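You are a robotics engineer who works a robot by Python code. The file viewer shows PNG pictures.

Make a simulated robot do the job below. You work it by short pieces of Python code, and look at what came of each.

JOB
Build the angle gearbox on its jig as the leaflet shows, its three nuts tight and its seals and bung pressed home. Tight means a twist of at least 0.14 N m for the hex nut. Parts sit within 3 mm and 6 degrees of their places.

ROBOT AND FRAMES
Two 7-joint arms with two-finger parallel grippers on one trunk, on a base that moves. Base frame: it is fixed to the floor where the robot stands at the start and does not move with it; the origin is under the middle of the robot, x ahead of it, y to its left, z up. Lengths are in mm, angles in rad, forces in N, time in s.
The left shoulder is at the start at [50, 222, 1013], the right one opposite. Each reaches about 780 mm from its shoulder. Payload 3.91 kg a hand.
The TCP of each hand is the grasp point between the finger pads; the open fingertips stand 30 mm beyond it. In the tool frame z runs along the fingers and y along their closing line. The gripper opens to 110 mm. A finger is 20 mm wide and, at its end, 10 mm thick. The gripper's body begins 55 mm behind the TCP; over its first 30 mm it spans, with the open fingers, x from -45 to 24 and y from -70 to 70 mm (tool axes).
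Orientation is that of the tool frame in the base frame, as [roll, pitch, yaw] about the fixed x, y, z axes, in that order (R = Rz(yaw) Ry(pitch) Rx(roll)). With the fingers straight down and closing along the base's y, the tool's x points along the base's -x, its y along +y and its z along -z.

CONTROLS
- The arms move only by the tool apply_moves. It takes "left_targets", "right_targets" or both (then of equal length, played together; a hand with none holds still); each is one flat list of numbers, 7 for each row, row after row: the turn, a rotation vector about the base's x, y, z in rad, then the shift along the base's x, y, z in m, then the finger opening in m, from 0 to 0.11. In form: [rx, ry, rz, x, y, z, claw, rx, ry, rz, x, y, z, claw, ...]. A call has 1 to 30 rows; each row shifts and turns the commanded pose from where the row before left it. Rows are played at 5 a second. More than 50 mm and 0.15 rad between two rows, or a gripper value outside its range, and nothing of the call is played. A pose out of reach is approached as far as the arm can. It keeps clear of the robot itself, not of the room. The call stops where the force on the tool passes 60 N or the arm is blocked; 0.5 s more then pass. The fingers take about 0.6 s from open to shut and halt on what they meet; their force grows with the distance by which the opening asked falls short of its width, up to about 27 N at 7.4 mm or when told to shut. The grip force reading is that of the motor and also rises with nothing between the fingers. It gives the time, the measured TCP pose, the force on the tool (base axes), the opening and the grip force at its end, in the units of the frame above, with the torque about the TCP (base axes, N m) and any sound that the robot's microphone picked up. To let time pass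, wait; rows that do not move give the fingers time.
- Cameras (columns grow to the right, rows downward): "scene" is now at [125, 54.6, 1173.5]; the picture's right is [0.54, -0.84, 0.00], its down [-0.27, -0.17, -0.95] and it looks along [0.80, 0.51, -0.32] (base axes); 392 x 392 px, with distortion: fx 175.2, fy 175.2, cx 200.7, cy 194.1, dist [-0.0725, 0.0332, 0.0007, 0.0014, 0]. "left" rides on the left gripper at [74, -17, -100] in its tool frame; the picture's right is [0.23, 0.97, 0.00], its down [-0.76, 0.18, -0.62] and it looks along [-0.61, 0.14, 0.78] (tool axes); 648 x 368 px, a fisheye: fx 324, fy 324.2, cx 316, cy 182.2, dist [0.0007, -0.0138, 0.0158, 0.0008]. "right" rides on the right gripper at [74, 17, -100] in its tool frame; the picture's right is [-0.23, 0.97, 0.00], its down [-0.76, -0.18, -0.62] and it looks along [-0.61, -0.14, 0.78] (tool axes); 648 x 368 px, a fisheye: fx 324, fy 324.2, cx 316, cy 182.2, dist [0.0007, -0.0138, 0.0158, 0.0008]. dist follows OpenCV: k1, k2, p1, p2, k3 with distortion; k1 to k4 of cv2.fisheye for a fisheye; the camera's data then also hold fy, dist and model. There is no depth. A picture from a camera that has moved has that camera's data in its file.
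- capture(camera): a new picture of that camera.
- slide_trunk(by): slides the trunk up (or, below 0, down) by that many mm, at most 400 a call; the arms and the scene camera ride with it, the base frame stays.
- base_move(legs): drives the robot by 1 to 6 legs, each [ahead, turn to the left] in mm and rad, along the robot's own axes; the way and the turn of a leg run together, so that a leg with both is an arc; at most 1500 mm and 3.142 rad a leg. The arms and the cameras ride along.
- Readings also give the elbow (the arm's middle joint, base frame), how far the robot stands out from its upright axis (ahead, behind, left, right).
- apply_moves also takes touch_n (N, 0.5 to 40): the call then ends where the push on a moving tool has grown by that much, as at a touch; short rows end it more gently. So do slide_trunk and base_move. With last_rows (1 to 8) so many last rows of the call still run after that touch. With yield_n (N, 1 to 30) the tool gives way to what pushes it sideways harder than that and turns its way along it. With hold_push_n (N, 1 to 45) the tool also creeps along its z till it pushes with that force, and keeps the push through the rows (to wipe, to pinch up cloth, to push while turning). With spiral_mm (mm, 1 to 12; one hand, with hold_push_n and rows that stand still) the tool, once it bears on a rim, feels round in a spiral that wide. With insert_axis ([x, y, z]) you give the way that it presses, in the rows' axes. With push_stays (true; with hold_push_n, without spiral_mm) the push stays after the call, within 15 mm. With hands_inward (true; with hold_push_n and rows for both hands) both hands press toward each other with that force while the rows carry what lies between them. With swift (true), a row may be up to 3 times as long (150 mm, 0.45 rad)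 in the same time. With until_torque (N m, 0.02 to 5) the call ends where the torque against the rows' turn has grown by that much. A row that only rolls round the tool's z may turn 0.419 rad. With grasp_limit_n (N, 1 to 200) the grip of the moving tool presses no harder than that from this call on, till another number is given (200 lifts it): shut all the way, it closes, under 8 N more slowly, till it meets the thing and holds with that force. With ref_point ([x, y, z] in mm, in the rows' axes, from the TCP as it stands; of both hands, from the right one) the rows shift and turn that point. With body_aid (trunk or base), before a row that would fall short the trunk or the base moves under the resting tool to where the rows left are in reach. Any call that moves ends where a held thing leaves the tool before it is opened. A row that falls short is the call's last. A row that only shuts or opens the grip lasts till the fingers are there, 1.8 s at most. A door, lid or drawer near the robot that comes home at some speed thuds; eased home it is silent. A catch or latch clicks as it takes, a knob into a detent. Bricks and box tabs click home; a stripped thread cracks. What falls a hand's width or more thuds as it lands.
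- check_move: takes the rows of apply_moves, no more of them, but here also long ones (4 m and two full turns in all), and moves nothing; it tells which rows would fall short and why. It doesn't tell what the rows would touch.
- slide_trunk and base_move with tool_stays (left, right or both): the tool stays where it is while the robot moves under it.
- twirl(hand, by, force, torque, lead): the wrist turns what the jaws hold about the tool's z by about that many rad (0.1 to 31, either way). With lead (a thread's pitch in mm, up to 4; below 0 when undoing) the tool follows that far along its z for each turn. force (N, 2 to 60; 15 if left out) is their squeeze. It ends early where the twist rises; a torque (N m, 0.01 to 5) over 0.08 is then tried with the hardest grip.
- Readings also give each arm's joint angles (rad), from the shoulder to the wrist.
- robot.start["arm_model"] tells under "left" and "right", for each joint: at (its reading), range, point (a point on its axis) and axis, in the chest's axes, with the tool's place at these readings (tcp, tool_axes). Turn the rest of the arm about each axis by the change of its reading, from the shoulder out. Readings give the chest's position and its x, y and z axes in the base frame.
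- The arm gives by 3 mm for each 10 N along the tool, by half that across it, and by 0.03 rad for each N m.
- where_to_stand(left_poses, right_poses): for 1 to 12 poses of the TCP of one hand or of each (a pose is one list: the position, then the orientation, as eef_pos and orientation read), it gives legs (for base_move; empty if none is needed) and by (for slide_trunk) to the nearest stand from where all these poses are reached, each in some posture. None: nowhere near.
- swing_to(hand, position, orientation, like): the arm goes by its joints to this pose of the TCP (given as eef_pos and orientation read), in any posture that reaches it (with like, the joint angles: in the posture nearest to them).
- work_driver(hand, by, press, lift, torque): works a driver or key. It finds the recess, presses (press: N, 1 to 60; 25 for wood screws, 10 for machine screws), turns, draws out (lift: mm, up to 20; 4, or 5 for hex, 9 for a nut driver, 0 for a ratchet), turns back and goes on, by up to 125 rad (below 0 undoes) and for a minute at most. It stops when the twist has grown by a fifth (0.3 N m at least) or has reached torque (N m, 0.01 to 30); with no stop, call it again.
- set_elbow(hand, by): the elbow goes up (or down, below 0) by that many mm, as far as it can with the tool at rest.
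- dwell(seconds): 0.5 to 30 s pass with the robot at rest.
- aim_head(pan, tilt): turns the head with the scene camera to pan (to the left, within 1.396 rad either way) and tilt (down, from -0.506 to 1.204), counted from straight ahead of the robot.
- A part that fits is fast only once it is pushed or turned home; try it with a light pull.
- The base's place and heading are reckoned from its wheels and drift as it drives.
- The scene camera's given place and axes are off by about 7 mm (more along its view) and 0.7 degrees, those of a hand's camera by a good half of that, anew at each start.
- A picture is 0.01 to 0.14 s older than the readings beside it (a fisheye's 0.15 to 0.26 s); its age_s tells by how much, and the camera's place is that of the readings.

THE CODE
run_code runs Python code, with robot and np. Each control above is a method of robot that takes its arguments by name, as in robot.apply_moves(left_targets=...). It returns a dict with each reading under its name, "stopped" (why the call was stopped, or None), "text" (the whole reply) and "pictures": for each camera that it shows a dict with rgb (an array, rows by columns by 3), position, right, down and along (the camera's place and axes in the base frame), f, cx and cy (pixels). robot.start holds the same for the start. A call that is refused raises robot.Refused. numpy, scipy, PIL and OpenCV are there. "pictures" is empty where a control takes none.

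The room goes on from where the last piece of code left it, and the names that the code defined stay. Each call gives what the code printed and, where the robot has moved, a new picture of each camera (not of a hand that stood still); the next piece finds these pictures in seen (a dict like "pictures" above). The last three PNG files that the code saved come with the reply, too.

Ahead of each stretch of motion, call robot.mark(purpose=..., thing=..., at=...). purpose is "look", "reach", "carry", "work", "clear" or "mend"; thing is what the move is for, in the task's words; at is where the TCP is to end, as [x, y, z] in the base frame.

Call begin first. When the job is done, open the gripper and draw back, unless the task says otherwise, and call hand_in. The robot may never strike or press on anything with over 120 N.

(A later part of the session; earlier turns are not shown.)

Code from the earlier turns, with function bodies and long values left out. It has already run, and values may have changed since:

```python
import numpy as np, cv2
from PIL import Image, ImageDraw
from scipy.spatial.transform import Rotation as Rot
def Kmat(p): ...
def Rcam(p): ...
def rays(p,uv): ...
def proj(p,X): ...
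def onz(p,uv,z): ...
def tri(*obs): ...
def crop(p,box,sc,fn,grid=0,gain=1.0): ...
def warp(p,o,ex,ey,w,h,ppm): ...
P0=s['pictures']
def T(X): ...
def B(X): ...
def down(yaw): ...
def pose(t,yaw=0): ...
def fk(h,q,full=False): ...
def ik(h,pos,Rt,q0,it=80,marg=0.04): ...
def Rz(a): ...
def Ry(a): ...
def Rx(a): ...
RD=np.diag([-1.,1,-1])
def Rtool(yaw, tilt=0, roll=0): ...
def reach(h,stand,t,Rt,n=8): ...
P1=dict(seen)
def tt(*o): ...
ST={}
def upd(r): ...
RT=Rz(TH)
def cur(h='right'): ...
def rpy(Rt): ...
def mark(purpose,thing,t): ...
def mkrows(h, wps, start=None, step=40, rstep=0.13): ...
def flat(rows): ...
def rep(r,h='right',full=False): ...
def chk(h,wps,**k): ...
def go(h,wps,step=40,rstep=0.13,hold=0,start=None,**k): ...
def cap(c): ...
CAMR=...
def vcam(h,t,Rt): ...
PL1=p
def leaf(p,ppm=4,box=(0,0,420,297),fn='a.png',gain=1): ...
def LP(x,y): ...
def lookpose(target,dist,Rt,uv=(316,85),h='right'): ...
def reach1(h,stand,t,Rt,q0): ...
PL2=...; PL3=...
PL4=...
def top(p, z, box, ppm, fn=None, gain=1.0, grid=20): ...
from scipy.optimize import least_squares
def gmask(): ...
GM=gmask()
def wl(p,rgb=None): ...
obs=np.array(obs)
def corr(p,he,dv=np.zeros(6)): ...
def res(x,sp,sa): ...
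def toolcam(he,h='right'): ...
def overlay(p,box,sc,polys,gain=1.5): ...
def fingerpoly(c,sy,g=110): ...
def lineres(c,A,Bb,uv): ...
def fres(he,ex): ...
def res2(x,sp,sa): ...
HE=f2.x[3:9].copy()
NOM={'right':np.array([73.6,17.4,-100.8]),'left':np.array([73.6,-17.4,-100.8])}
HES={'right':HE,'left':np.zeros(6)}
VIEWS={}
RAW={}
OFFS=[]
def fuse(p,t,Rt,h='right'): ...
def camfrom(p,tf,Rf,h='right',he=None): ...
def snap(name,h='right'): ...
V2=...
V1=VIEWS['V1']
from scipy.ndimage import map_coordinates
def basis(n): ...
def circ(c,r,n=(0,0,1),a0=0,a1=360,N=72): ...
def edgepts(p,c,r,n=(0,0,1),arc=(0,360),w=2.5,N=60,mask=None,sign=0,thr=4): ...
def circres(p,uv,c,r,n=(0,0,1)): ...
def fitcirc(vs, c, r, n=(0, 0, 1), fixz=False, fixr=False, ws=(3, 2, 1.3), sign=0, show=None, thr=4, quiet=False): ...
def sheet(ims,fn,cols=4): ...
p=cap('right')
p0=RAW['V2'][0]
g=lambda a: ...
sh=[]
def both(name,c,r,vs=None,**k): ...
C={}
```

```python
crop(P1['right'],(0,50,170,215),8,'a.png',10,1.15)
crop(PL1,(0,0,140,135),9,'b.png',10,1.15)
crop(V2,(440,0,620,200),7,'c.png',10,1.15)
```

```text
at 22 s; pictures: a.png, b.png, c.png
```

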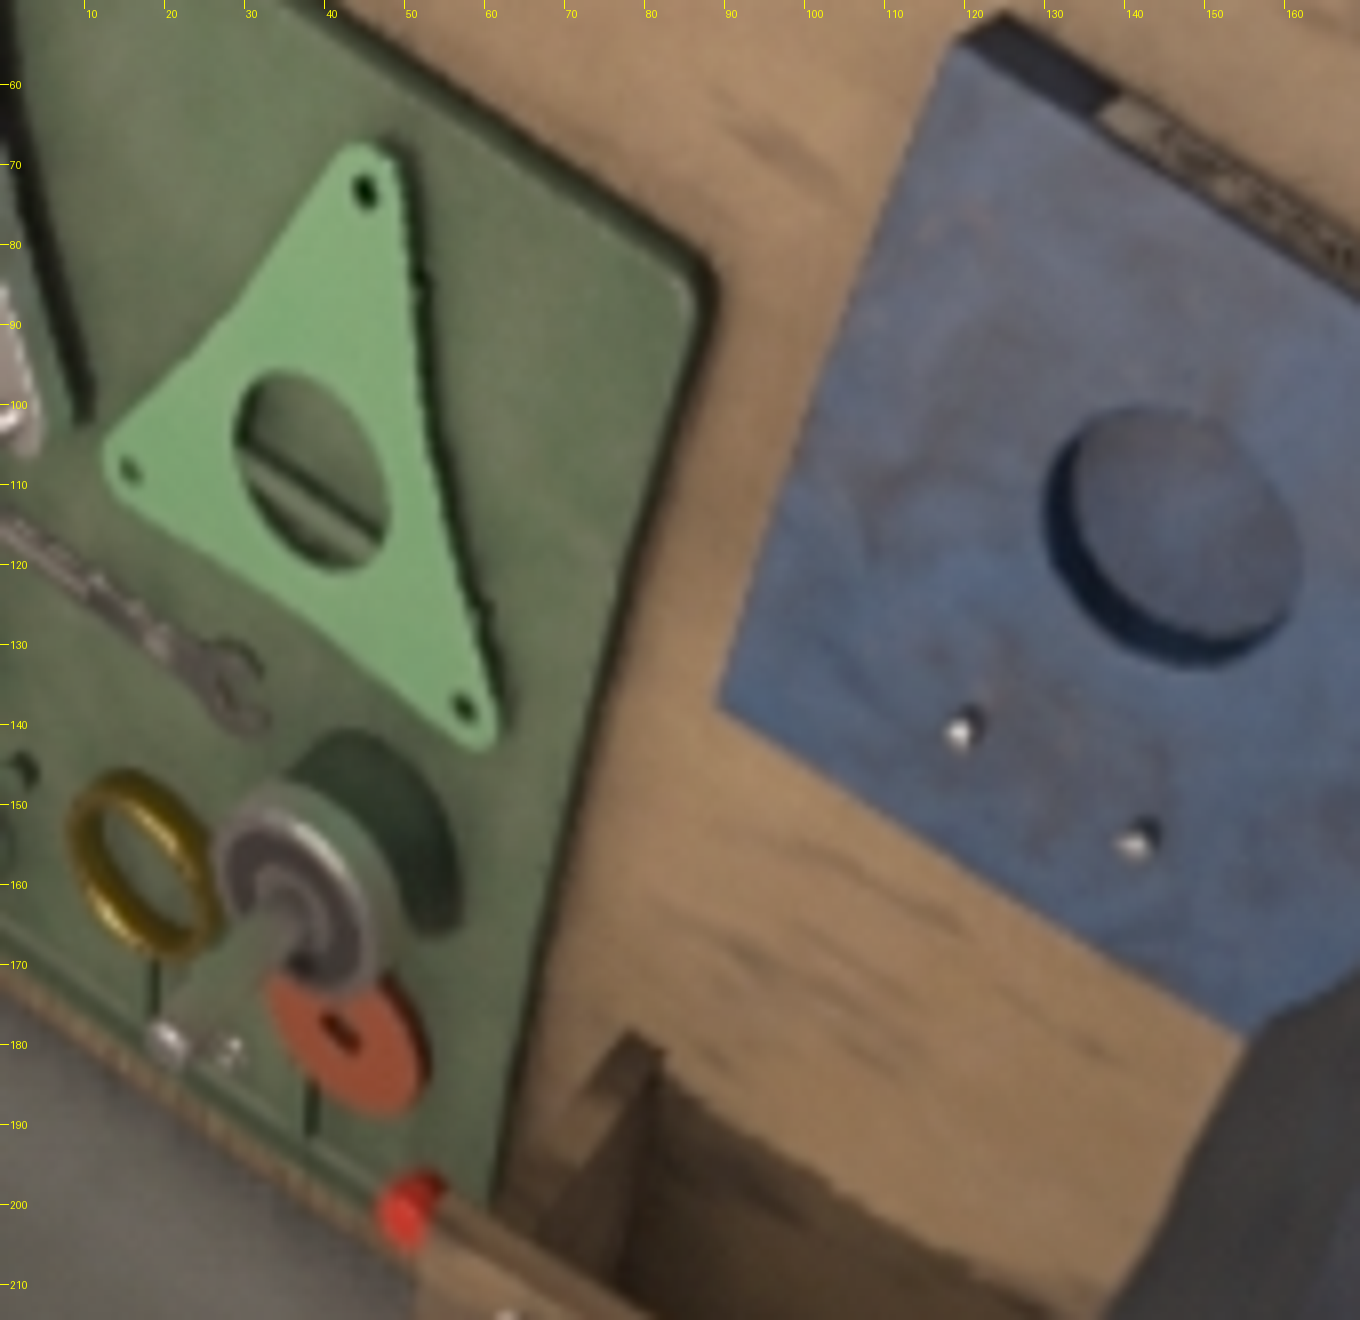

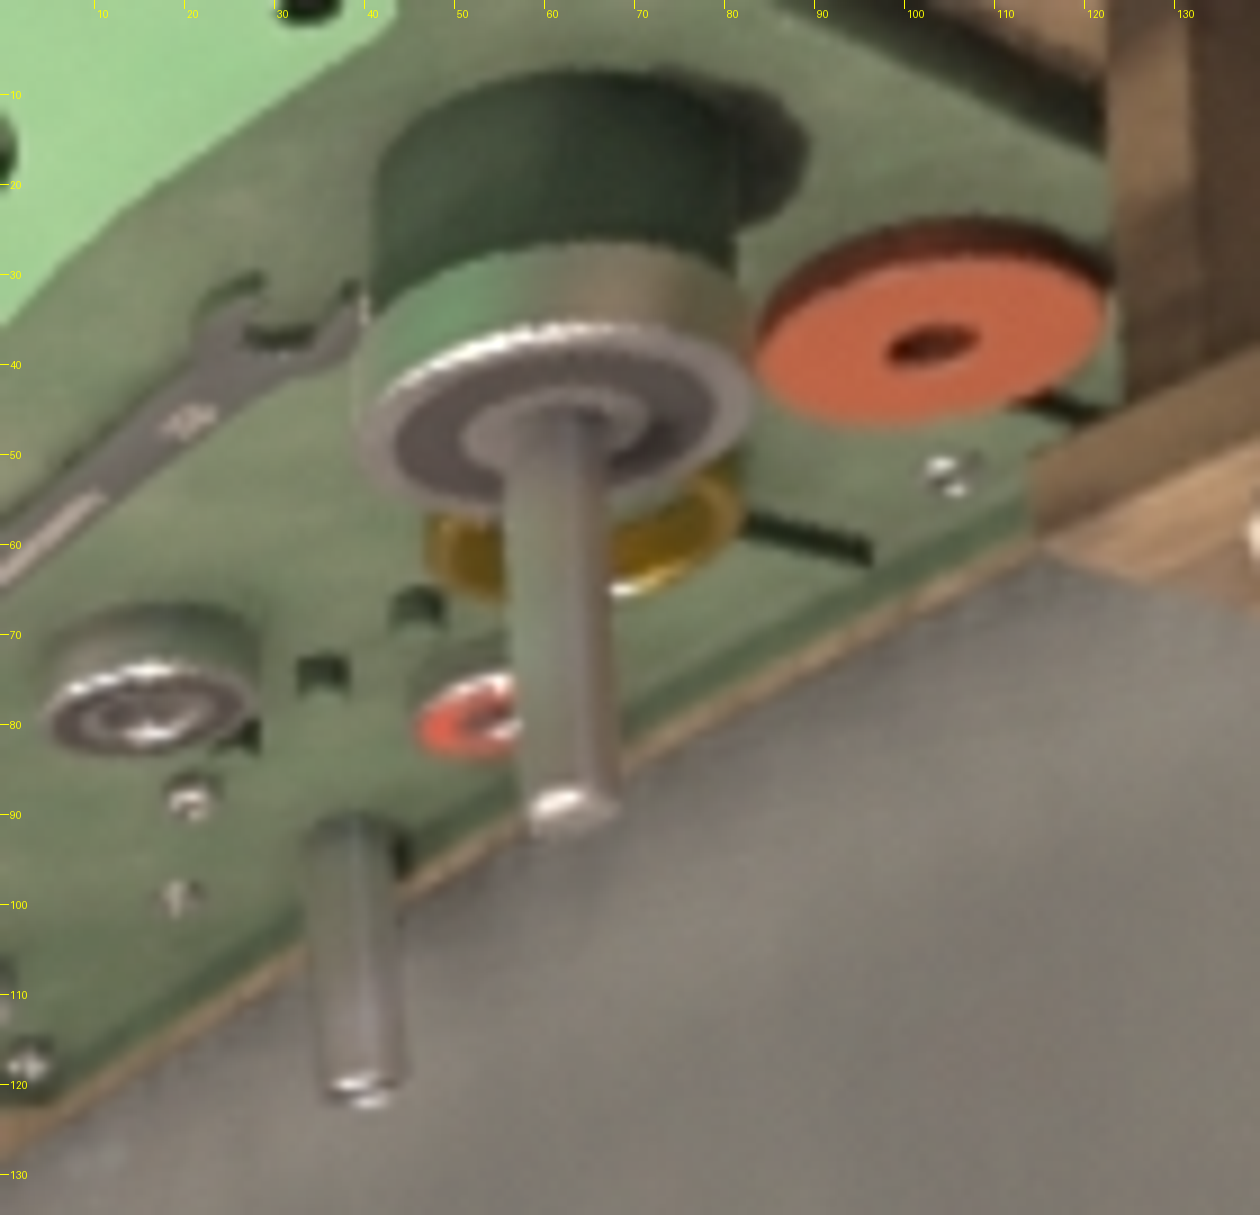

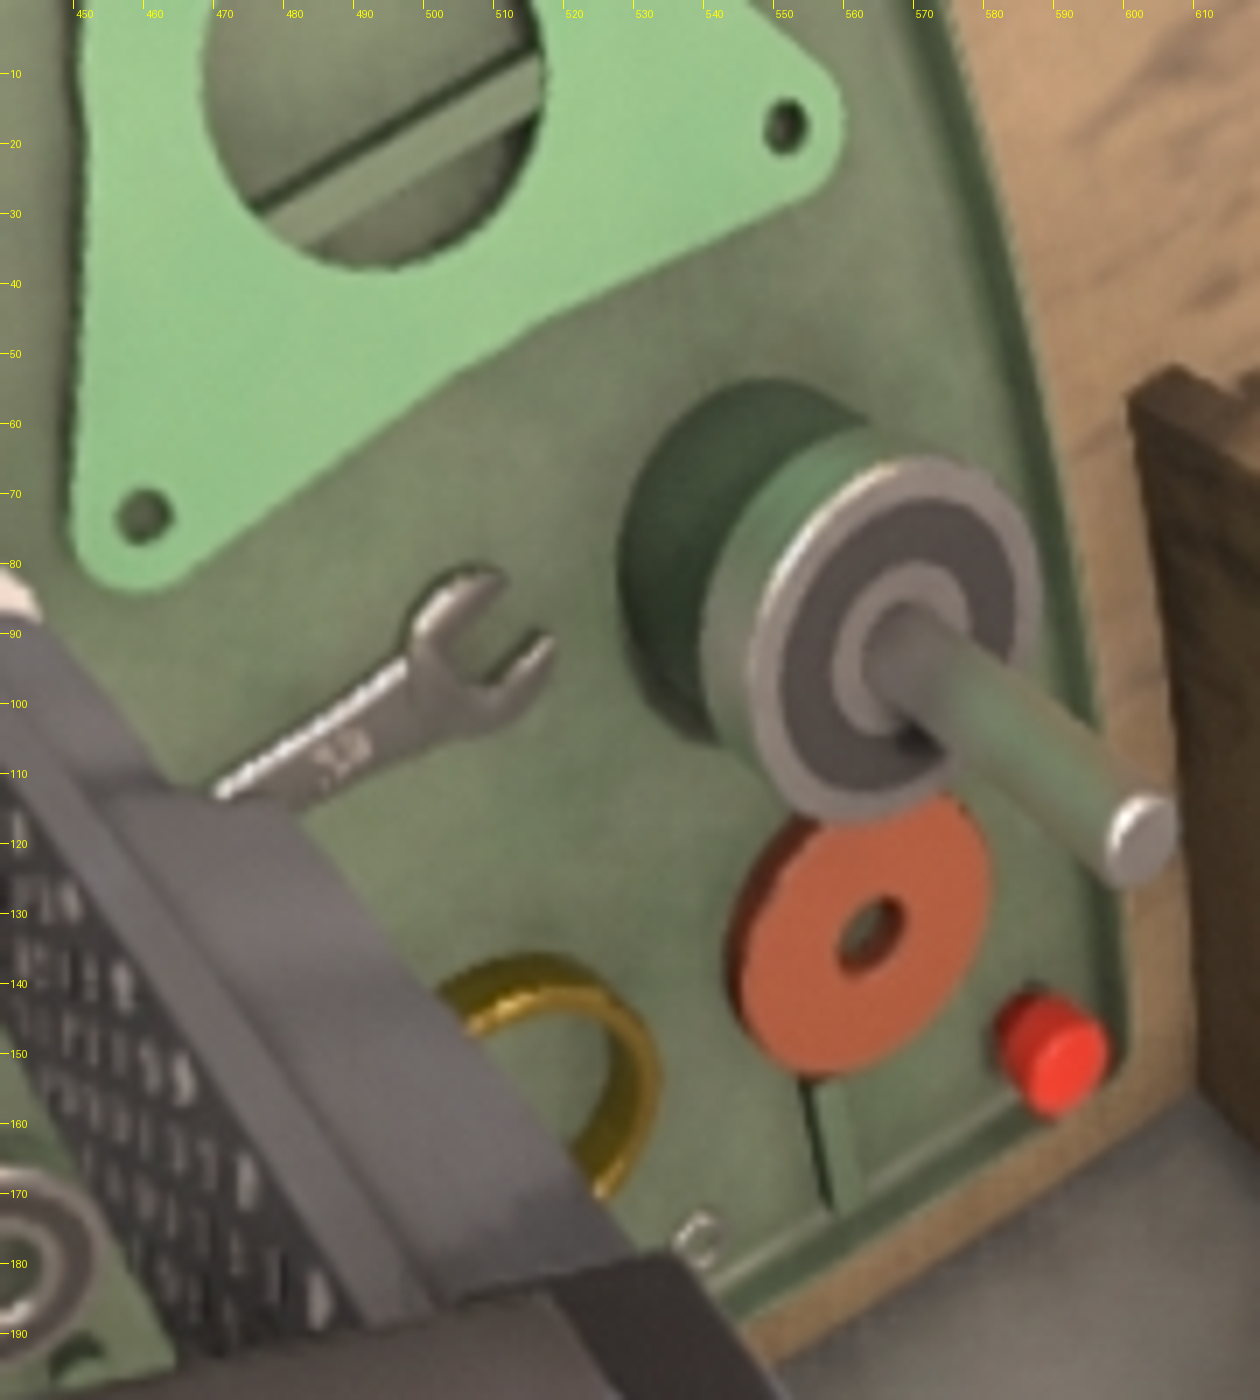

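```python
from scipy.sparse import lil_matrix
FUS={}   # name -> (p, tf, Rf)
def camonly(p,t=None):
    Rc=Rot.from_matrix(RT.T@Rcam(p)@CAMR['right'].T).as_matrix(); tc=T(p['position'])-Rc@NOM['right']
    return (tc if t is None else (tc+t)/2),Rc
for n_,p_,t_ in [('PL1',PL1,[799.9,498.8,1114.9]),('PL2',PL2,[927.3,571,1124.8]),('PL3',PL3,[971.2,405.8,1152.4]),('PL4',PL4,[909.4,501.1,1063.7]),('P1',P1['right'],[415.78,515.96,1220.4])]:
    FUS[n_]=(p_,)+camonly(p_,np.array(t_))
def addfus(n_): p_,t_,R_,h=RAW[n_]; FUS[n_]=(p_,)+fuse(p_,t_,R_)
addfus('V1'); addfus('V2')
PTS={}
ln=['PL1','PL2','PL3','PL4','P1','V1']
cnt=np.bincount(obs[:,0].astype(int))
for k in np.argsort(-cnt)[:70]:
    PTS['leaf%d'%k]=[(ln[int(o[1])],o[2:4],0.25) for o in obs[obs[:,0]==k]]
def pt(name,**kw): PTS.setdefault(name,[]).extend([(k,np.array(v[:2],float),v[2] if len(v)>2 else 0.5) for k,v in kw.items()])
pt('studRtop',V1=(65.3,77.3),V2=(331,172.3)); pt('nutA',V1=(134.3,94.3),V2=(377.7,167.3)); pt('spring',V1=(158,91.8),V2=(401,159.7))
pt('gasR',V1=(236.3,2.7),V2=(460.2,73.3),P1=(15.6,108.3)); pt('gasL',V2=(551.8,17.6),P1=(57.6,137.8))
pt('shim',V1=(128.3,135.3),V2=(373.0,202.7)); pt('brg',V1=(197.3,131.8),V2=(437.3,181),PL1=(15.8,79))
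pt('black',V1=(26,39),V2=(249.5,149)); pt('pintop',V1=(396.8,98.5),V2=(602.7,119.7),P1=(20.5,180),PL1=(63,89.5))
pt('bungtop',V1=(420.5,167),V2=(592.5,152.3),P1=(50,202)); pt('redseal',V1=(382.7,129),V2=(563.9,133.1),P1=(42,178.5),PL1=(103,37.8))
pt('washA',V1=(343.3,175),V2=(539.3,176.7),P1=(27.7,181),PL1=(104.8,52.3)); pt('redbrg',V1=(239.3,186.3),PL1=(55,79.3))
pt('nutC',V1=(98.8,223.2),PL1=(2.7,118)); pt('pinbrg',V1=(378.2,62.3),V2=(568.2,92.2),PL1=(61.5,45.8),P1=(36,161.7))
pt('ring',V1=(299.8,140),P1=(17,158))
XP={}
def viewof(n_,he,dv):
    p_,tf,Rf=FUS[n_]; return camfrom(p_,tf+dv[:3],Rot.from_rotvec(dv[3:]).as_matrix()@Rf,'right',he)
def BA(sp=0.6,sa=0.0015,verbose=True):
    global HE
    names=[n_ for n_ in FUS if any(o[0]==n_ for v in PTS.values() for o in v)]; pn=[k for k,v in PTS.items() if len(v)>=2]; nv=len(names)
    O={n_:[(j,o[1],o[2]) for j,k in enumerate(pn) for o in PTS[k] if o[0]==n_] for n_ in names}
    O={n_:(np.array([o[0] for o in v],int),np.array([o[1] for o in v]).reshape(-1,2),np.array([o[2] for o in v])) for n_,v in O.items()}
    V0={n_:viewof(n_,HE,np.zeros(6)) for n_ in names}
    X0=np.array([T(tri(*[(V0[o[0]],o[1]) for o in PTS[k]])[0]) for k in pn])
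    def fn(x):
        he=x[3:9]*SC; dv=x[9:9+6*nv].reshape(-1,6)*SC; X=B(x[9+6*nv:].reshape(-1,3))
        out=[((proj(viewof(n_,he,dv[i]),X[O[n_][0]])-O[n_][1])/O[n_][2][:,None]).ravel() for i,n_ in enumerate(names)]
        return np.r_[np.concatenate(out),fres(he,x[:3]),he[:3]/3,he[3:]/0.006,(dv/([sp]*3+[sa]*3)).ravel()]
    SC=np.array([1,1,1,.003,.003,.003]); x=np.r_[np.zeros(3),HE/SC,np.zeros(6*nv),X0.ravel()]
    m=len(fn(x)); Sp=lil_matrix((m,len(x)),dtype=int); row=0
    for i,n_ in enumerate(names):
        for j in O[n_][0]:
            Sp[row:row+2,3:9]=1; Sp[row:row+2,9+6*i:15+6*i]=1; Sp[row:row+2,9+6*nv+3*j:12+6*nv+3*j]=1; row+=2
    nobs=row; Sp[row:m-6*nv,:9]=1
    for i in range(6*nv): Sp[m-6*nv+i,9+i]=1
    from scipy.optimize._numdiff import approx_derivative,group_columns
    Sp=Sp.tocsr(); gr=group_columns(Sp)
    for it in range(8):
        r_=fn(x); J=approx_derivative(fn,x,method='2-point',abs_step=1e-4,sparsity=(Sp,gr)).toarray()
        w=np.ones(m); w[:nobs]=1/np.sqrt(np.sqrt(1+(r_[:nobs]/1.5)**2)); H=(J*w[:,None]).T@(J*w[:,None])
        x=x-np.linalg.solve(H+1e-8*np.eye(len(x)),(J*w[:,None]).T@(r_*w))
    HE=x[3:9]*SC; HES['right']=HE; dv=x[9:9+6*nv].reshape(-1,6)*SC; sd=np.sqrt(np.diag(np.linalg.inv(H)))
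    for n_ in FUS: VIEWS[n_]=viewof(n_,HE,dv[names.index(n_)] if n_ in names else np.zeros(6))
    for j,k in enumerate(pn): XP[k]=x[9+6*nv+3*j:12+6*nv+3*j]
    print('HE',HE[:3].round(2),(HE[3:]*1e3).round(1),'sd',(sd[3:9]*[1,1,1,3,3,3]).round(2),'ex',x[:3].round(2),'rms',np.sqrt(np.mean(r_[:nobs]**2)).round(2))
    if verbose:
        for i,n_ in enumerate(names): print(' ',n_,(dv[i]*[1,1,1,1e3,1e3,1e3]).round(1))
        for j,k in enumerate(pn):
            if not k.startswith(('leaf','_')): print(' ',k,XP[k].round(1),sd[9+6*nv+3*j:12+6*nv+3*j].round(1),[round(float(np.linalg.norm(proj(VIEWS[o[0]],B(XP[k]))[0]-o[1])),1) for o in PTS[k]])
BA()
```

```text
HE [ 1.42  2.72 -3.96] [-3.9 -2.   5.9] sd [0.23 0.43 0.51 1.99 1.27 1.17] ex [-0.39 -0.61  0.62] rms 0.34
  PL1 [ 0.9  0.7  0.3  3.3  0.3 -1.2]
  PL2 [-1.1  0.8  0.3 -1.6  0.2  0.1]
  PL3 [-0.5 -0.4 -0.1 -0.3  0.  -0.2]
  PL4 [-0.3 -0.8 -0.8 -0.6  1.1 -0.3]
  P1 [ 0.2  0.  -0.1  1.   0.2  0. ]
  V1 [ 0.9 -1.2 -0.2 -0.4 -0.5 -1.1]
  V2 [-0.   0.9  0.5  0.2 -1.4  2.1]
  studRtop [872.6 -75.1 913.6] [0.9 1.1 1.5] [0.1, 0.1]
  nutA [930.6 -47.7 866.9] [1.2 1.1 1.8] [0.2, 0.3]
  spring [937.4 -19.5 868.2] [1.2 1.  1.8] [0.0, 0.0]
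  gasR [881.3  88.2 870.9] [0.9 0.6 1.4] [0.0, 0.1, 0.2]
  gasL [883.1 216.7 870.3] [1.3 0.9 1.6] [0.0, 0.0]
  shim [971.4 -81.  871.1] [1.5 1.3 1.9] [0.3, 0.4]
  brg [991.5   3.  873.9] [1.3 1.  1.4] [0.3, 0.8, 0.9]
  black [ 815.7 -143.7  870.9] [0.9 1.7 2.1] [0.3, 0.4]
  pintop [950.7 189.2 965.7] [0.9 0.5 0.8] [0.4, 0.6, 0.5, 0.2]
  bungtop [1092.9  225.1  882.6] [2.2 0.8 1.8] [0.5, 0.6, 0.4]
  redseal [1040.2  188.6  870.9] [1.3 0.6 1.1] [0.1, 0.4, 0.3, 0.4]
  washA [1100.6  136.9  862.2] [1.6 0.8 1.2] [0.1, 0.5, 0.4, 0.3]
  redbrg [1077.6   16.2  872.3] [1.9 1.5 1.8] [0.0, 0.0]
  nutC [1098.6 -248.6  866.1] [3.5 5.7 3.2] [0.2, 0.3]
  pinbrg [951.  189.  904.9] [1.  0.5 0.9] [0.5, 0.8, 0.6, 0.9]
  ring [1034.2  101.9  868.9] [2.5 1.  2.9] [0.2, 0.5]
at 22 s; pictures: none, as the robot has not moved
```

```python
V1,V2,VP=VIEWS['V1'],VIEWS['V2'],VIEWS['P1']
sh=[]
C['bore']=both('bore',[833,-10,884],23.5,ws=(3,1.5))
print('bore floor',end=''); 
for z in (871,): fitcirc([(V1,(0,360),GM)],[833.3,-10.3,z],23.5,show=sh,fixr=True,ws=(3,2))
zt=C['bore'][0][2]
print('studs',T(onz(V2,[(299.7,23.3),(330,156.5)],zt)),T(onz(V1,[(81.5,63.3),(191,12.5)],zt)))
print('stud tops',T(onz(V2,[(298.5,30),(331,172.3)],913.6)),T(onz(V1,[(65.3,77.3),(179.5,22)],913.6)))
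print('edge',T(onz(V2,[(345,157),(360,144.5),(377,133.7),(395,123),(424,107.5)],zt)))
print('jig hole',end=''); C['jig']=fitcirc([(VP,(0,360),GM)],[712,385,879],31,show=sh,fixz=True,ws=(5,3,2))
print('jig corners',T(onz(VP,[(118.3,54.7),(89,137.7),(208.5,113),(155,179.7)],879)))
print('jig pins',T(onz(VP,[(119.3,141),(141.3,155)],891)),T(onz(VP,[(120.7,139.3),(142.7,153.3)],879)))
sheet(sh,'a.png')
top(V2,zt,(720,920,-110,90),5,'b.png',1.0,10)
top(VP,879,(610,840,270,500),4,'c.png',1.0,10)
S2=seen['scene']
print(T(onz(S2,[(152.5,241)],879)))
```

```text
bore  circle [833.53 -10.13 884.82] dia 47.34 n [29, 60] med res 0.14
bore floor  circle [833.38 -11.48 869.78] dia 47.00 n [17] med res 0.09
studs [[745.023  -9.535 884.821]
 [872.96  -75.347 884.821]] [[872.196 -74.567 884.821]
 [874.093  53.345 884.821]]
stud tops [[745.345  -9.344 913.6  ]
 [872.505 -75.038 913.6  ]] [[872.67  -75.16  913.6  ]
 [874.308  53.558 913.6  ]]
edge [[883.535 -63.166 884.821]
 [880.513 -41.478 884.821]
 [880.583 -20.015 884.821]
 [881.359   1.799 884.821]
 [884.238  35.601 884.821]]
jig hole  circle [706.27 385.98 879.  ] dia 63.16 n [59] med res 0.18
jig corners [[631.337 295.995 879.   ]
 [822.244 294.351 879.   ]
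 [633.393 476.319 879.   ]
 [825.228 452.964 879.   ]]
jig pins [[774.923 360.247 891.   ]
 [775.758 409.505 891.   ]] [[780.932 358.66  879.   ]
 [781.77  408.973 879.   ]]
[705.849 386.253 879.   ]
at 22 s; pictures: a.png, b.png, c.png
```

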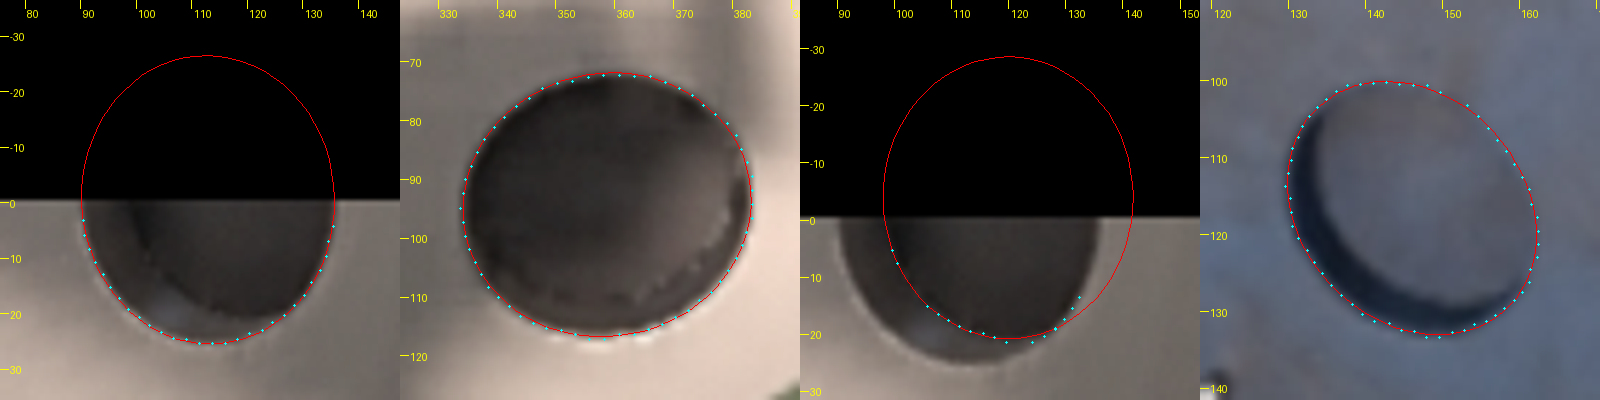

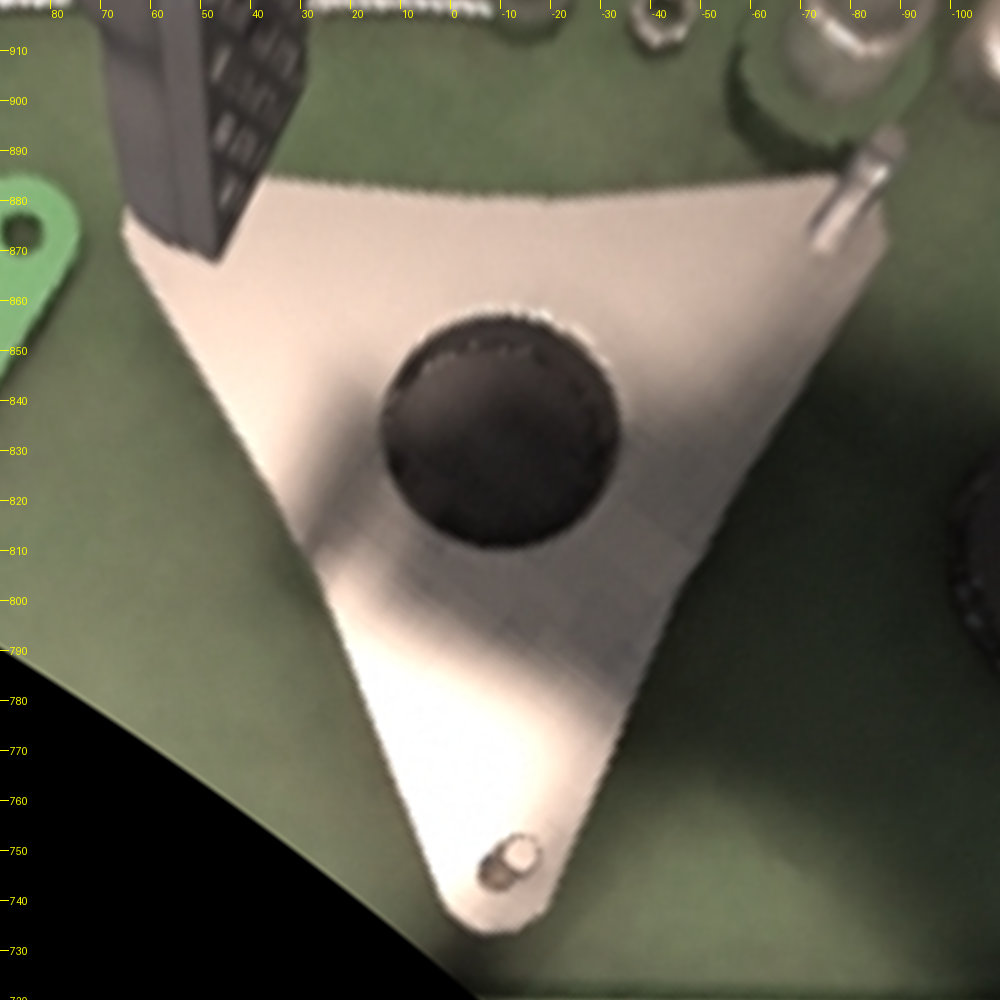

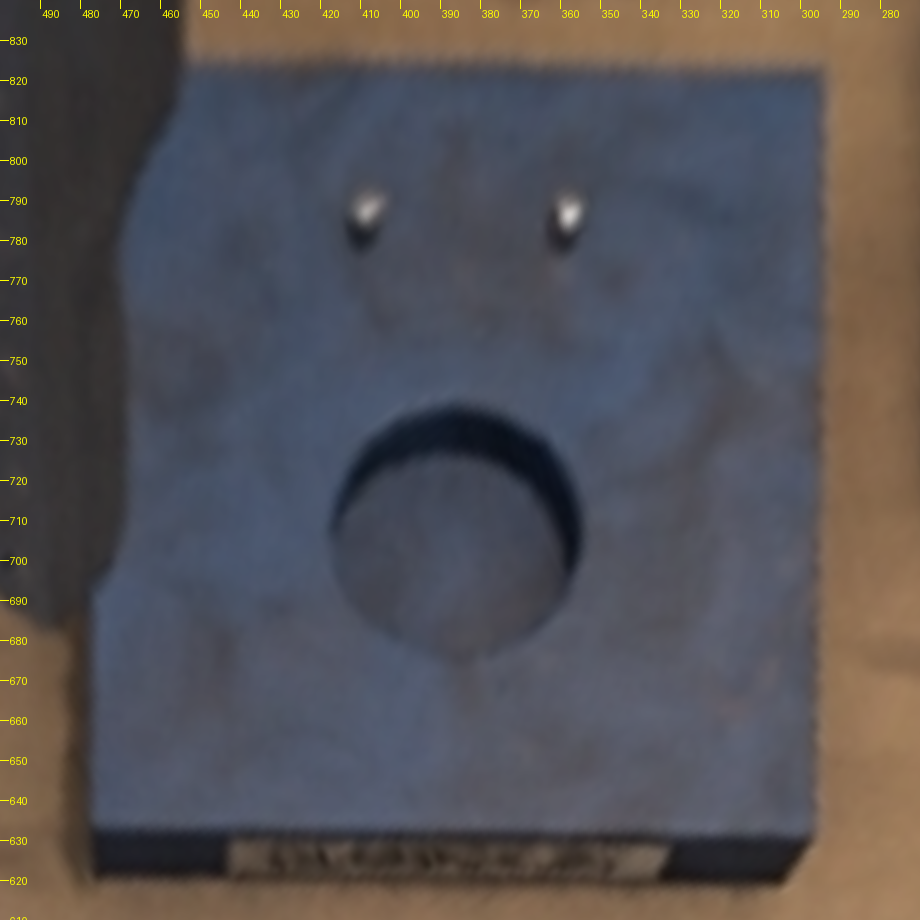

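```python
def boxpolys(p,pos,Rm,x0,x1,y0,y1,z0,z1,col):
    out=[]
    for z in(z0,z1): out.append((proj(p,pos+np.array([[x0,y0,z],[x1,y0,z],[x1,y1,z],[x0,y1,z],[x0,y0,z]])@Rm.T),col))
    for x in(x0,x1):
        for y in(y0,y1): out.append((proj(p,pos+np.array([[x,y,z0],[x,y,z1]])@Rm.T),col))
    return out
S0=P0['scene']
pl=boxpolys(S0,np.array([230.1,331.5,1194.1]),RD,-45,24,-62,62,-55,-110,'red')+boxpolys(S0,np.array([230.1,331.5,1194.1]),RD,-10,10,-55,55,30,-55,'cyan')
overlay(S0,(0,0,130,160),6,pl,1.2).save('a.png')
pl=boxpolys(S0,np.array([401.5,44,1140.6]),RD,-45,24,-62,62,-55,-110,'red')+boxpolys(S0,np.array([401.5,44,1140.6]),RD,-10,10,-55,55,30,-55,'cyan')
overlay(S0,(250,0,392,200),5,pl,1.2).save('b.png')
S3=None
import glob
for fn in sorted(glob.glob('pics/*scene.json')): print(fn,end=' ')
print()
print('shaft collar',tt((V1,(94.7,105)),(V2,(349.5,187))),'top',tt((V1,(15.5,211)),(seen['scene'],(291,172))))
crop(seen['scene'],(250,90,350,250),7,'c.png',10,1.2)
```

```text
pics/000_scene.json pics/001_scene.json pics/012_scene.json pics/016_scene.json pics/020_scene.json pics/024_scene.json pics/031_scene.json pics/035_scene.json pics/039_scene.json pics/041_scene.json pics/047_scene.json pics/052_scene.json 
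shaft collar (array([916.258, -81.034, 891.399]), [0.34, 0.34]) top (array([ 916.41 ,  -77.126, 1035.683]), [0.08, 0.08])
at 22 s; pictures: a.png, b.png, c.png
```

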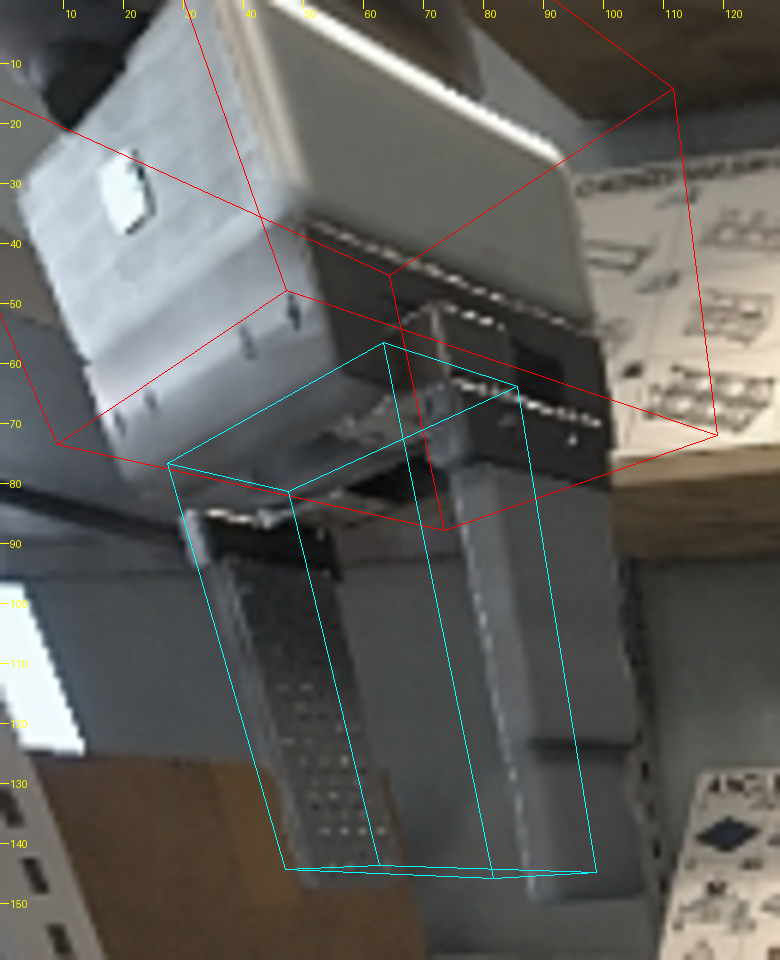

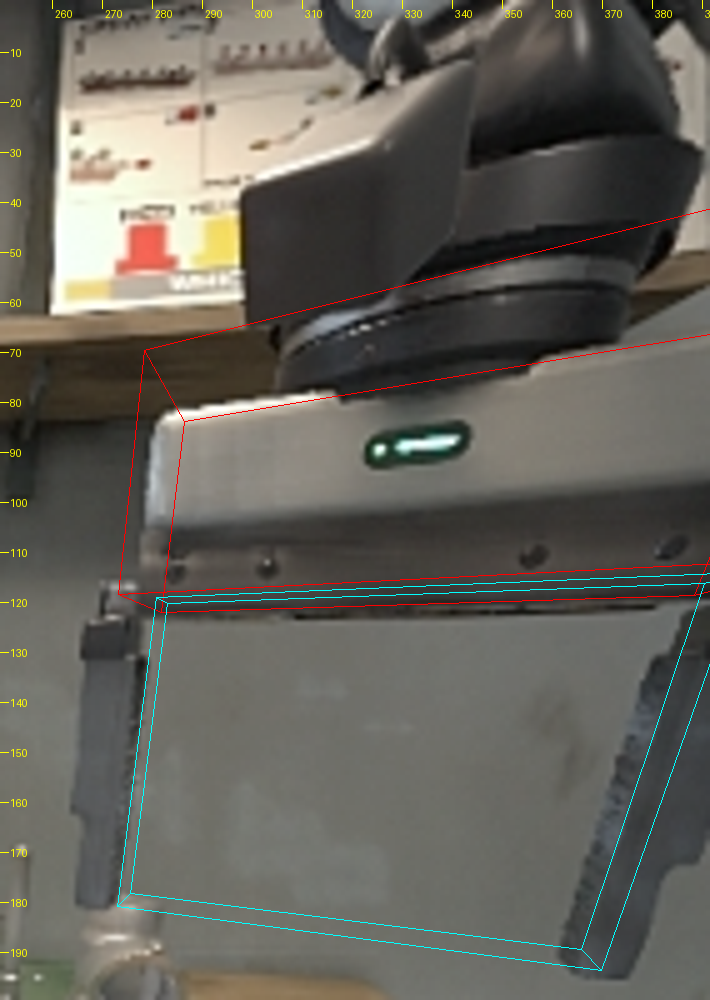

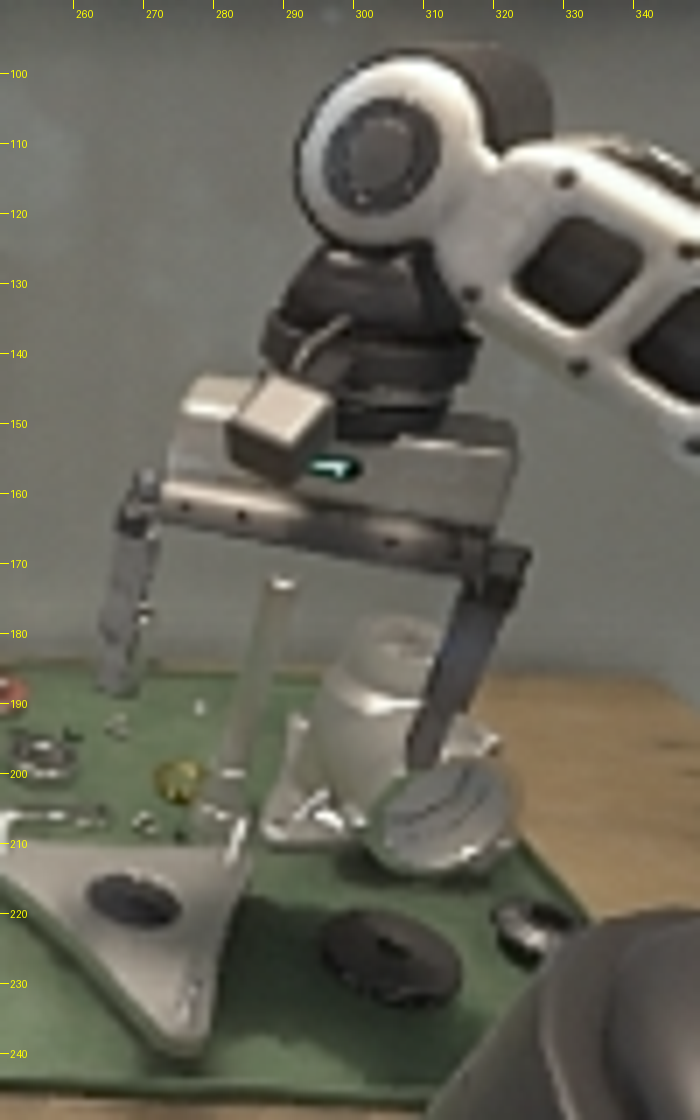

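```python
yawP=-np.pi/2-0.0115
G0=np.array([833.5,-10.1,0])+34.3*np.array([np.cos(-.0115),np.sin(-.0115),0])
wps=[([850,-9,1010],Rtool(-1.35),55),([G0[0],G0[1],945],Rtool(yawP),46)]
c=chk('right',wps+[([G0[0],G0[1],900],None,None)])
if 'every row' in c['text']:
    mark('reach','base plate',[G0[0],G0[1],903])
    r=go('right',wps,step=40,hold=1); V3=snap('V3'); addfus('V3'); print(V3['tcp'])
    sh=[]; fitcirc([(V3,(0,360))],[833.5,-10.1,884.8],23.6,fixz=True,show=sh); sheet(sh,'a.png')
    crop(V3,(0,0,648,260),2.6,'b.png',20,1.15)
```

```text
11 rows: every row is in reach
[23.8] right pos [867.6  -5.7 945.8] z [ 0.002 -0.002 -1.   ] y [ 1.    -0.014  0.002] F [-0.9  0.1  0.2] Tq [-0.02 -0.   -0.03] gap 45.7 grip 0.0 stop None
   q [1.36, 1.812, -1.484, 1.471, 1.628, -1.459, 2.161] elbow [ 618. -141. 1168.] right joints allow a turn about the tool's z of: [0.698, -5.061]
[867.365  -5.177 945.9  ]
  circle [831.32 -10.14 884.8 ] dia 48.12 n [51] med res 0.13
at 24 s; pictures: scene, right, a.png, b.png
```

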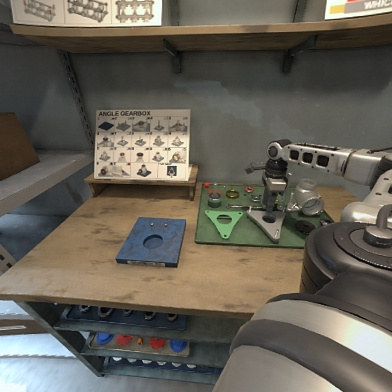

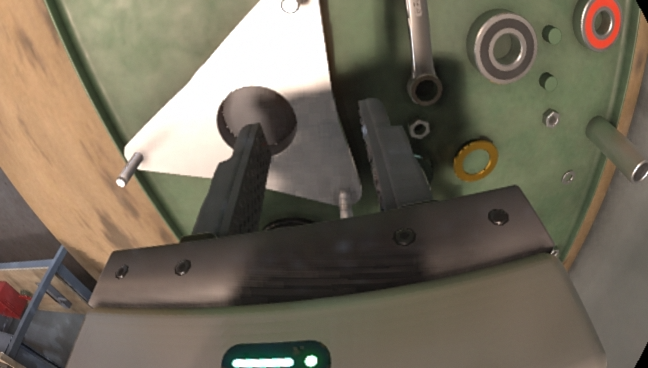

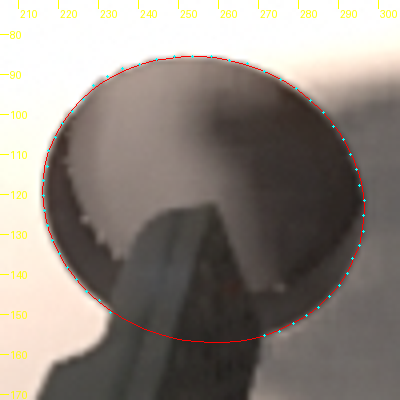

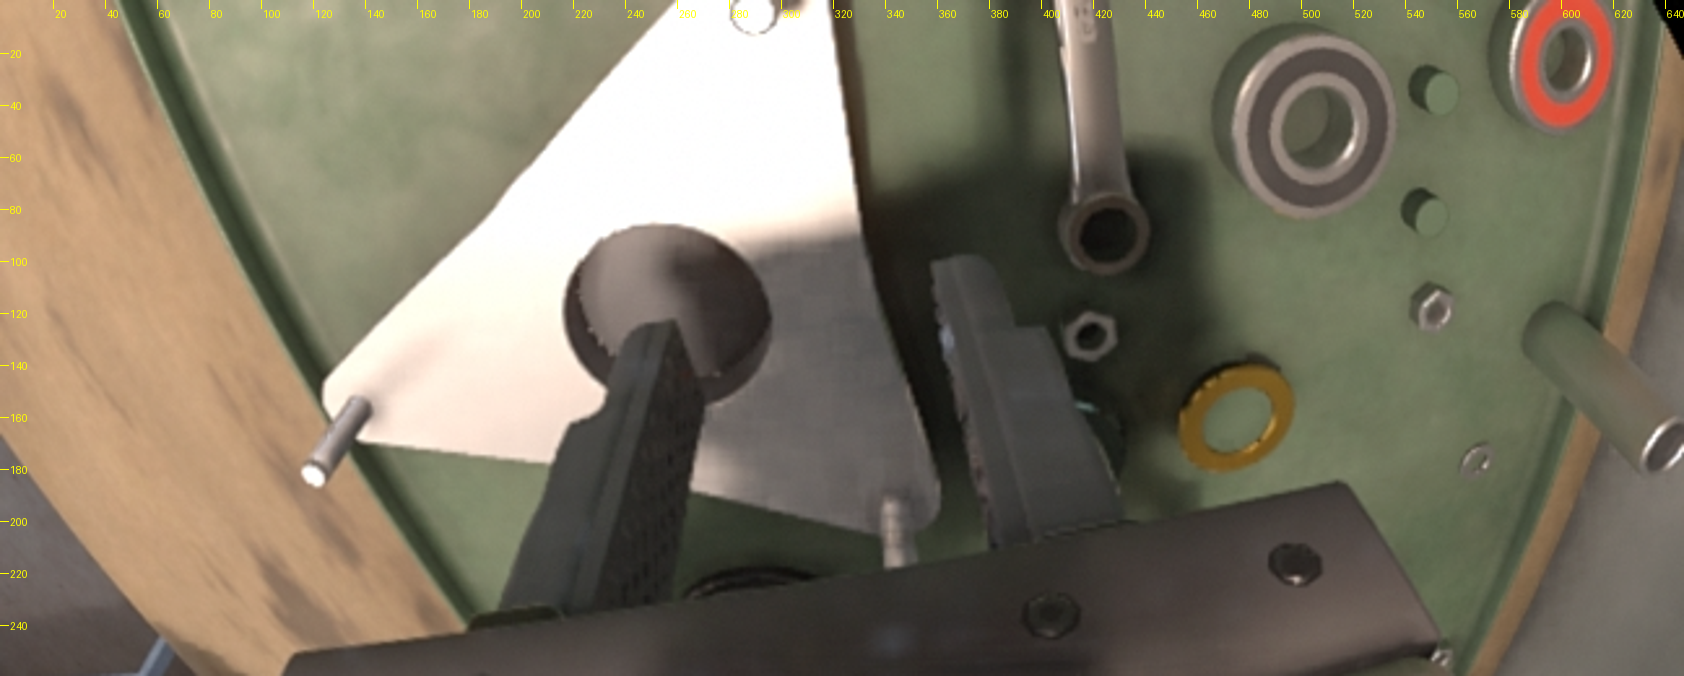

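```python
def fmask(g,h='right',he=None):
    # gripper silhouette for opening g
    c=toolcam(HE); m=np.ones((368,648),np.uint8)*255
    cv2.fillPoly(m,[np.array([(60,368),(80,300),(104,242),(517,180),(530,192),(558,246),(585,280),(615,368)])],0)
    for sy in(-1,1):
        for (z0,z1,th) in((31,2,11),(6,-60,17)):
            X=np.array([[x,sy*(g/2+y),z] for x in(-11,11) for y in(-1,th) for z in np.linspace(z0,z1,4)])
            cv2.fillConvexPoly(m,cv2.convexHull(proj(c,X).astype(np.float32)).astype(np.int32),0)
    return cv2.erode(m,np.ones((3,3),np.uint8))
def ctie(name,vn,c,r,arc=(0,360),g=110,sig=0.3,show=None,ws=(3,2,1.3),sign=0,n=(0,0,1),fixr=False,mask=True):
    v=VIEWS[vn]; cc,rr=fitcirc([(v,arc,fmask(g) if mask else None)],c,r,n=n,fixz=True,fixr=fixr,show=show,ws=ws,sign=sign,quiet=True)
    PTS[name]=[o for o in PTS.get(name,[]) if o[0]!=vn]+[(vn,proj(v,B(cc))[0],sig)]; print(name,vn,cc.round(1),'dia %.2f'%(2*rr)); return cc,rr
sh=[]
for vn,g in(('V1',110),('V2',110),('V3',46)):
    ctie('bore',vn,[833,-10.1,884.8],23.6,g=g,show=sh,ws=(4,2,1.3))
    ctie('brg',vn,[991,3,874.5],19.3,g=g,show=sh,sign=1)
ctie('redbrg','V3',[1077,16,872],18,g=46,show=sh,sign=-1,ws=(4,2))
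sheet(sh,'a.png')
pt('nutA',V3=(418.8,128.3)); pt('spring',V3=(425,90)); pt('shim',V3=(475.3,160.3)); pt('studAtop',V3=(120.7,182),V2=(298.5,30)); pt('studLtop',V3=(289.5,4),V1=(179.5,22))
pt('nutB',V3=(551.3,118.5),PL1=(20.7,88.5)); pt('washB',V3=(567,176.5),PL1=(19.5,99)); pt('sleevetop',V3=(639.7,171),PL1=(39.7,120.7))
BA()
```

```text
bore V1 [833.3  -9.9 884.8] dia 47.66
brg V1 [992.3   2.2 874.5] dia 40.07
bore V2 [833.6 -10.2 884.8] dia 47.40
brg V2 [991.9   2.9 874.5] dia 39.99
bore V3 [831.3 -10.1 884.8] dia 48.10
brg V3 [991.8   1.9 874.5] dia 40.62
redbrg V3 [1079.1   15.7  872. ] dia 38.36
HE [ 1.53  2.77 -4.17] [-3.5 -2.4  4.8] sd [0.22 0.38 0.44 1.58 1.19 1.06] ex [-0.38 -0.57  0.71] rms 0.35
  PL1 [ 1.   0.6  0.5  2.9  0.2 -1.4]
  PL2 [-1.1  0.8  0.3 -1.9  0.2  0.1]
  PL3 [-0.6 -0.3  0.  -0.6 -0.1 -0.2]
  PL4 [-0.4 -0.8 -0.7 -0.9  1.1 -0.4]
  P1 [ 0.1 -0.  -0.2  1.1  0.7 -0.3]
  V1 [ 0.5 -1.2  0.1 -0.1 -0.2 -1.5]
  V2 [-0.1  1.2  0.6  0.4 -1.7  1.2]
  V3 [ 0.6 -0.2 -0.6 -0.2  0.6  1.1]
  studRtop [871.9 -74.5 914.6] [0.7 1.  1.3] [0.2, 0.2]
  nutA [929.8 -47.2 867.8] [0.7 0.9 1.4] [0.4, 0.3, 0.1]
  spring [935.8 -18.8 870.1] [0.7 0.8 1.5] [0.6, 0.0, 0.3]
  gasR [880.6  88.4 871.8] [0.7 0.5 1.3] [0.1, 0.0, 0.2]
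  gasL [882.5 216.7 871. ] [1.1 0.9 1.5] [0.0, 0.0]
  shim [971.1 -80.8 871.6] [1.  1.2 1.5] [0.4, 0.6, 0.2]
  brg [991.    2.9 876. ] [0.8 0.7 1.1] [0.2, 0.1, 0.5, 0.1]
  black [ 815.1 -142.8  872.3] [0.7 1.5 1.8] [0.2, 0.2]
  pintop [950.1 189.3 966.3] [0.7 0.5 0.8] [0.4, 0.6, 0.5, 0.2]
  bungtop [1092.1  225.1  883.1] [2.  0.8 1.7] [0.5, 0.5, 0.4]
  redseal [1039.3  188.6  871.6] [1.1 0.6 1. ] [0.1, 0.5, 0.3, 0.4]
  washA [1099.5  136.9  863. ] [1.4 0.7 1.2] [0.1, 0.5, 0.4, 0.4]
  redbrg [1076.6   16.8  874. ] [1.4 0.8 1.4] [0.5, 0.4, 0.1]
  nutC [1096.9 -246.9  867.8] [3.2 5.3 3. ] [0.1, 0.2]
  pinbrg [950.3 189.  905.5] [0.8 0.5 0.9] [0.5, 0.8, 0.6, 0.9]
  ring [1033.3  102.   869.7] [2.3 1.  2.9] [0.2, 0.5]
  bore [832.6  -9.4 886.4] [0.5 0.5 0.9] [0.2, 0.3, 0.1]
  studAtop [744.9  -8.6 914.6] [0.6 0.6 1. ] [0.2, 0.3]
  studLtop [873.5  54.1 915.3] [0.5 0.5 1.4] [0.0, 0.0]
  nutB [1041.   -59.5  866.7] [1.7 1.6 1.9] [0.1, 0.1]
  washB [1081.6 -132.   860.7] [2.6 2.9 2.4] [0.2, 0.4]
  sleevetop [1097.2  -77.6  926.2] [2.6 2.1 1.7] [0.0, 0.1]
at 24 s; pictures: a.png
```

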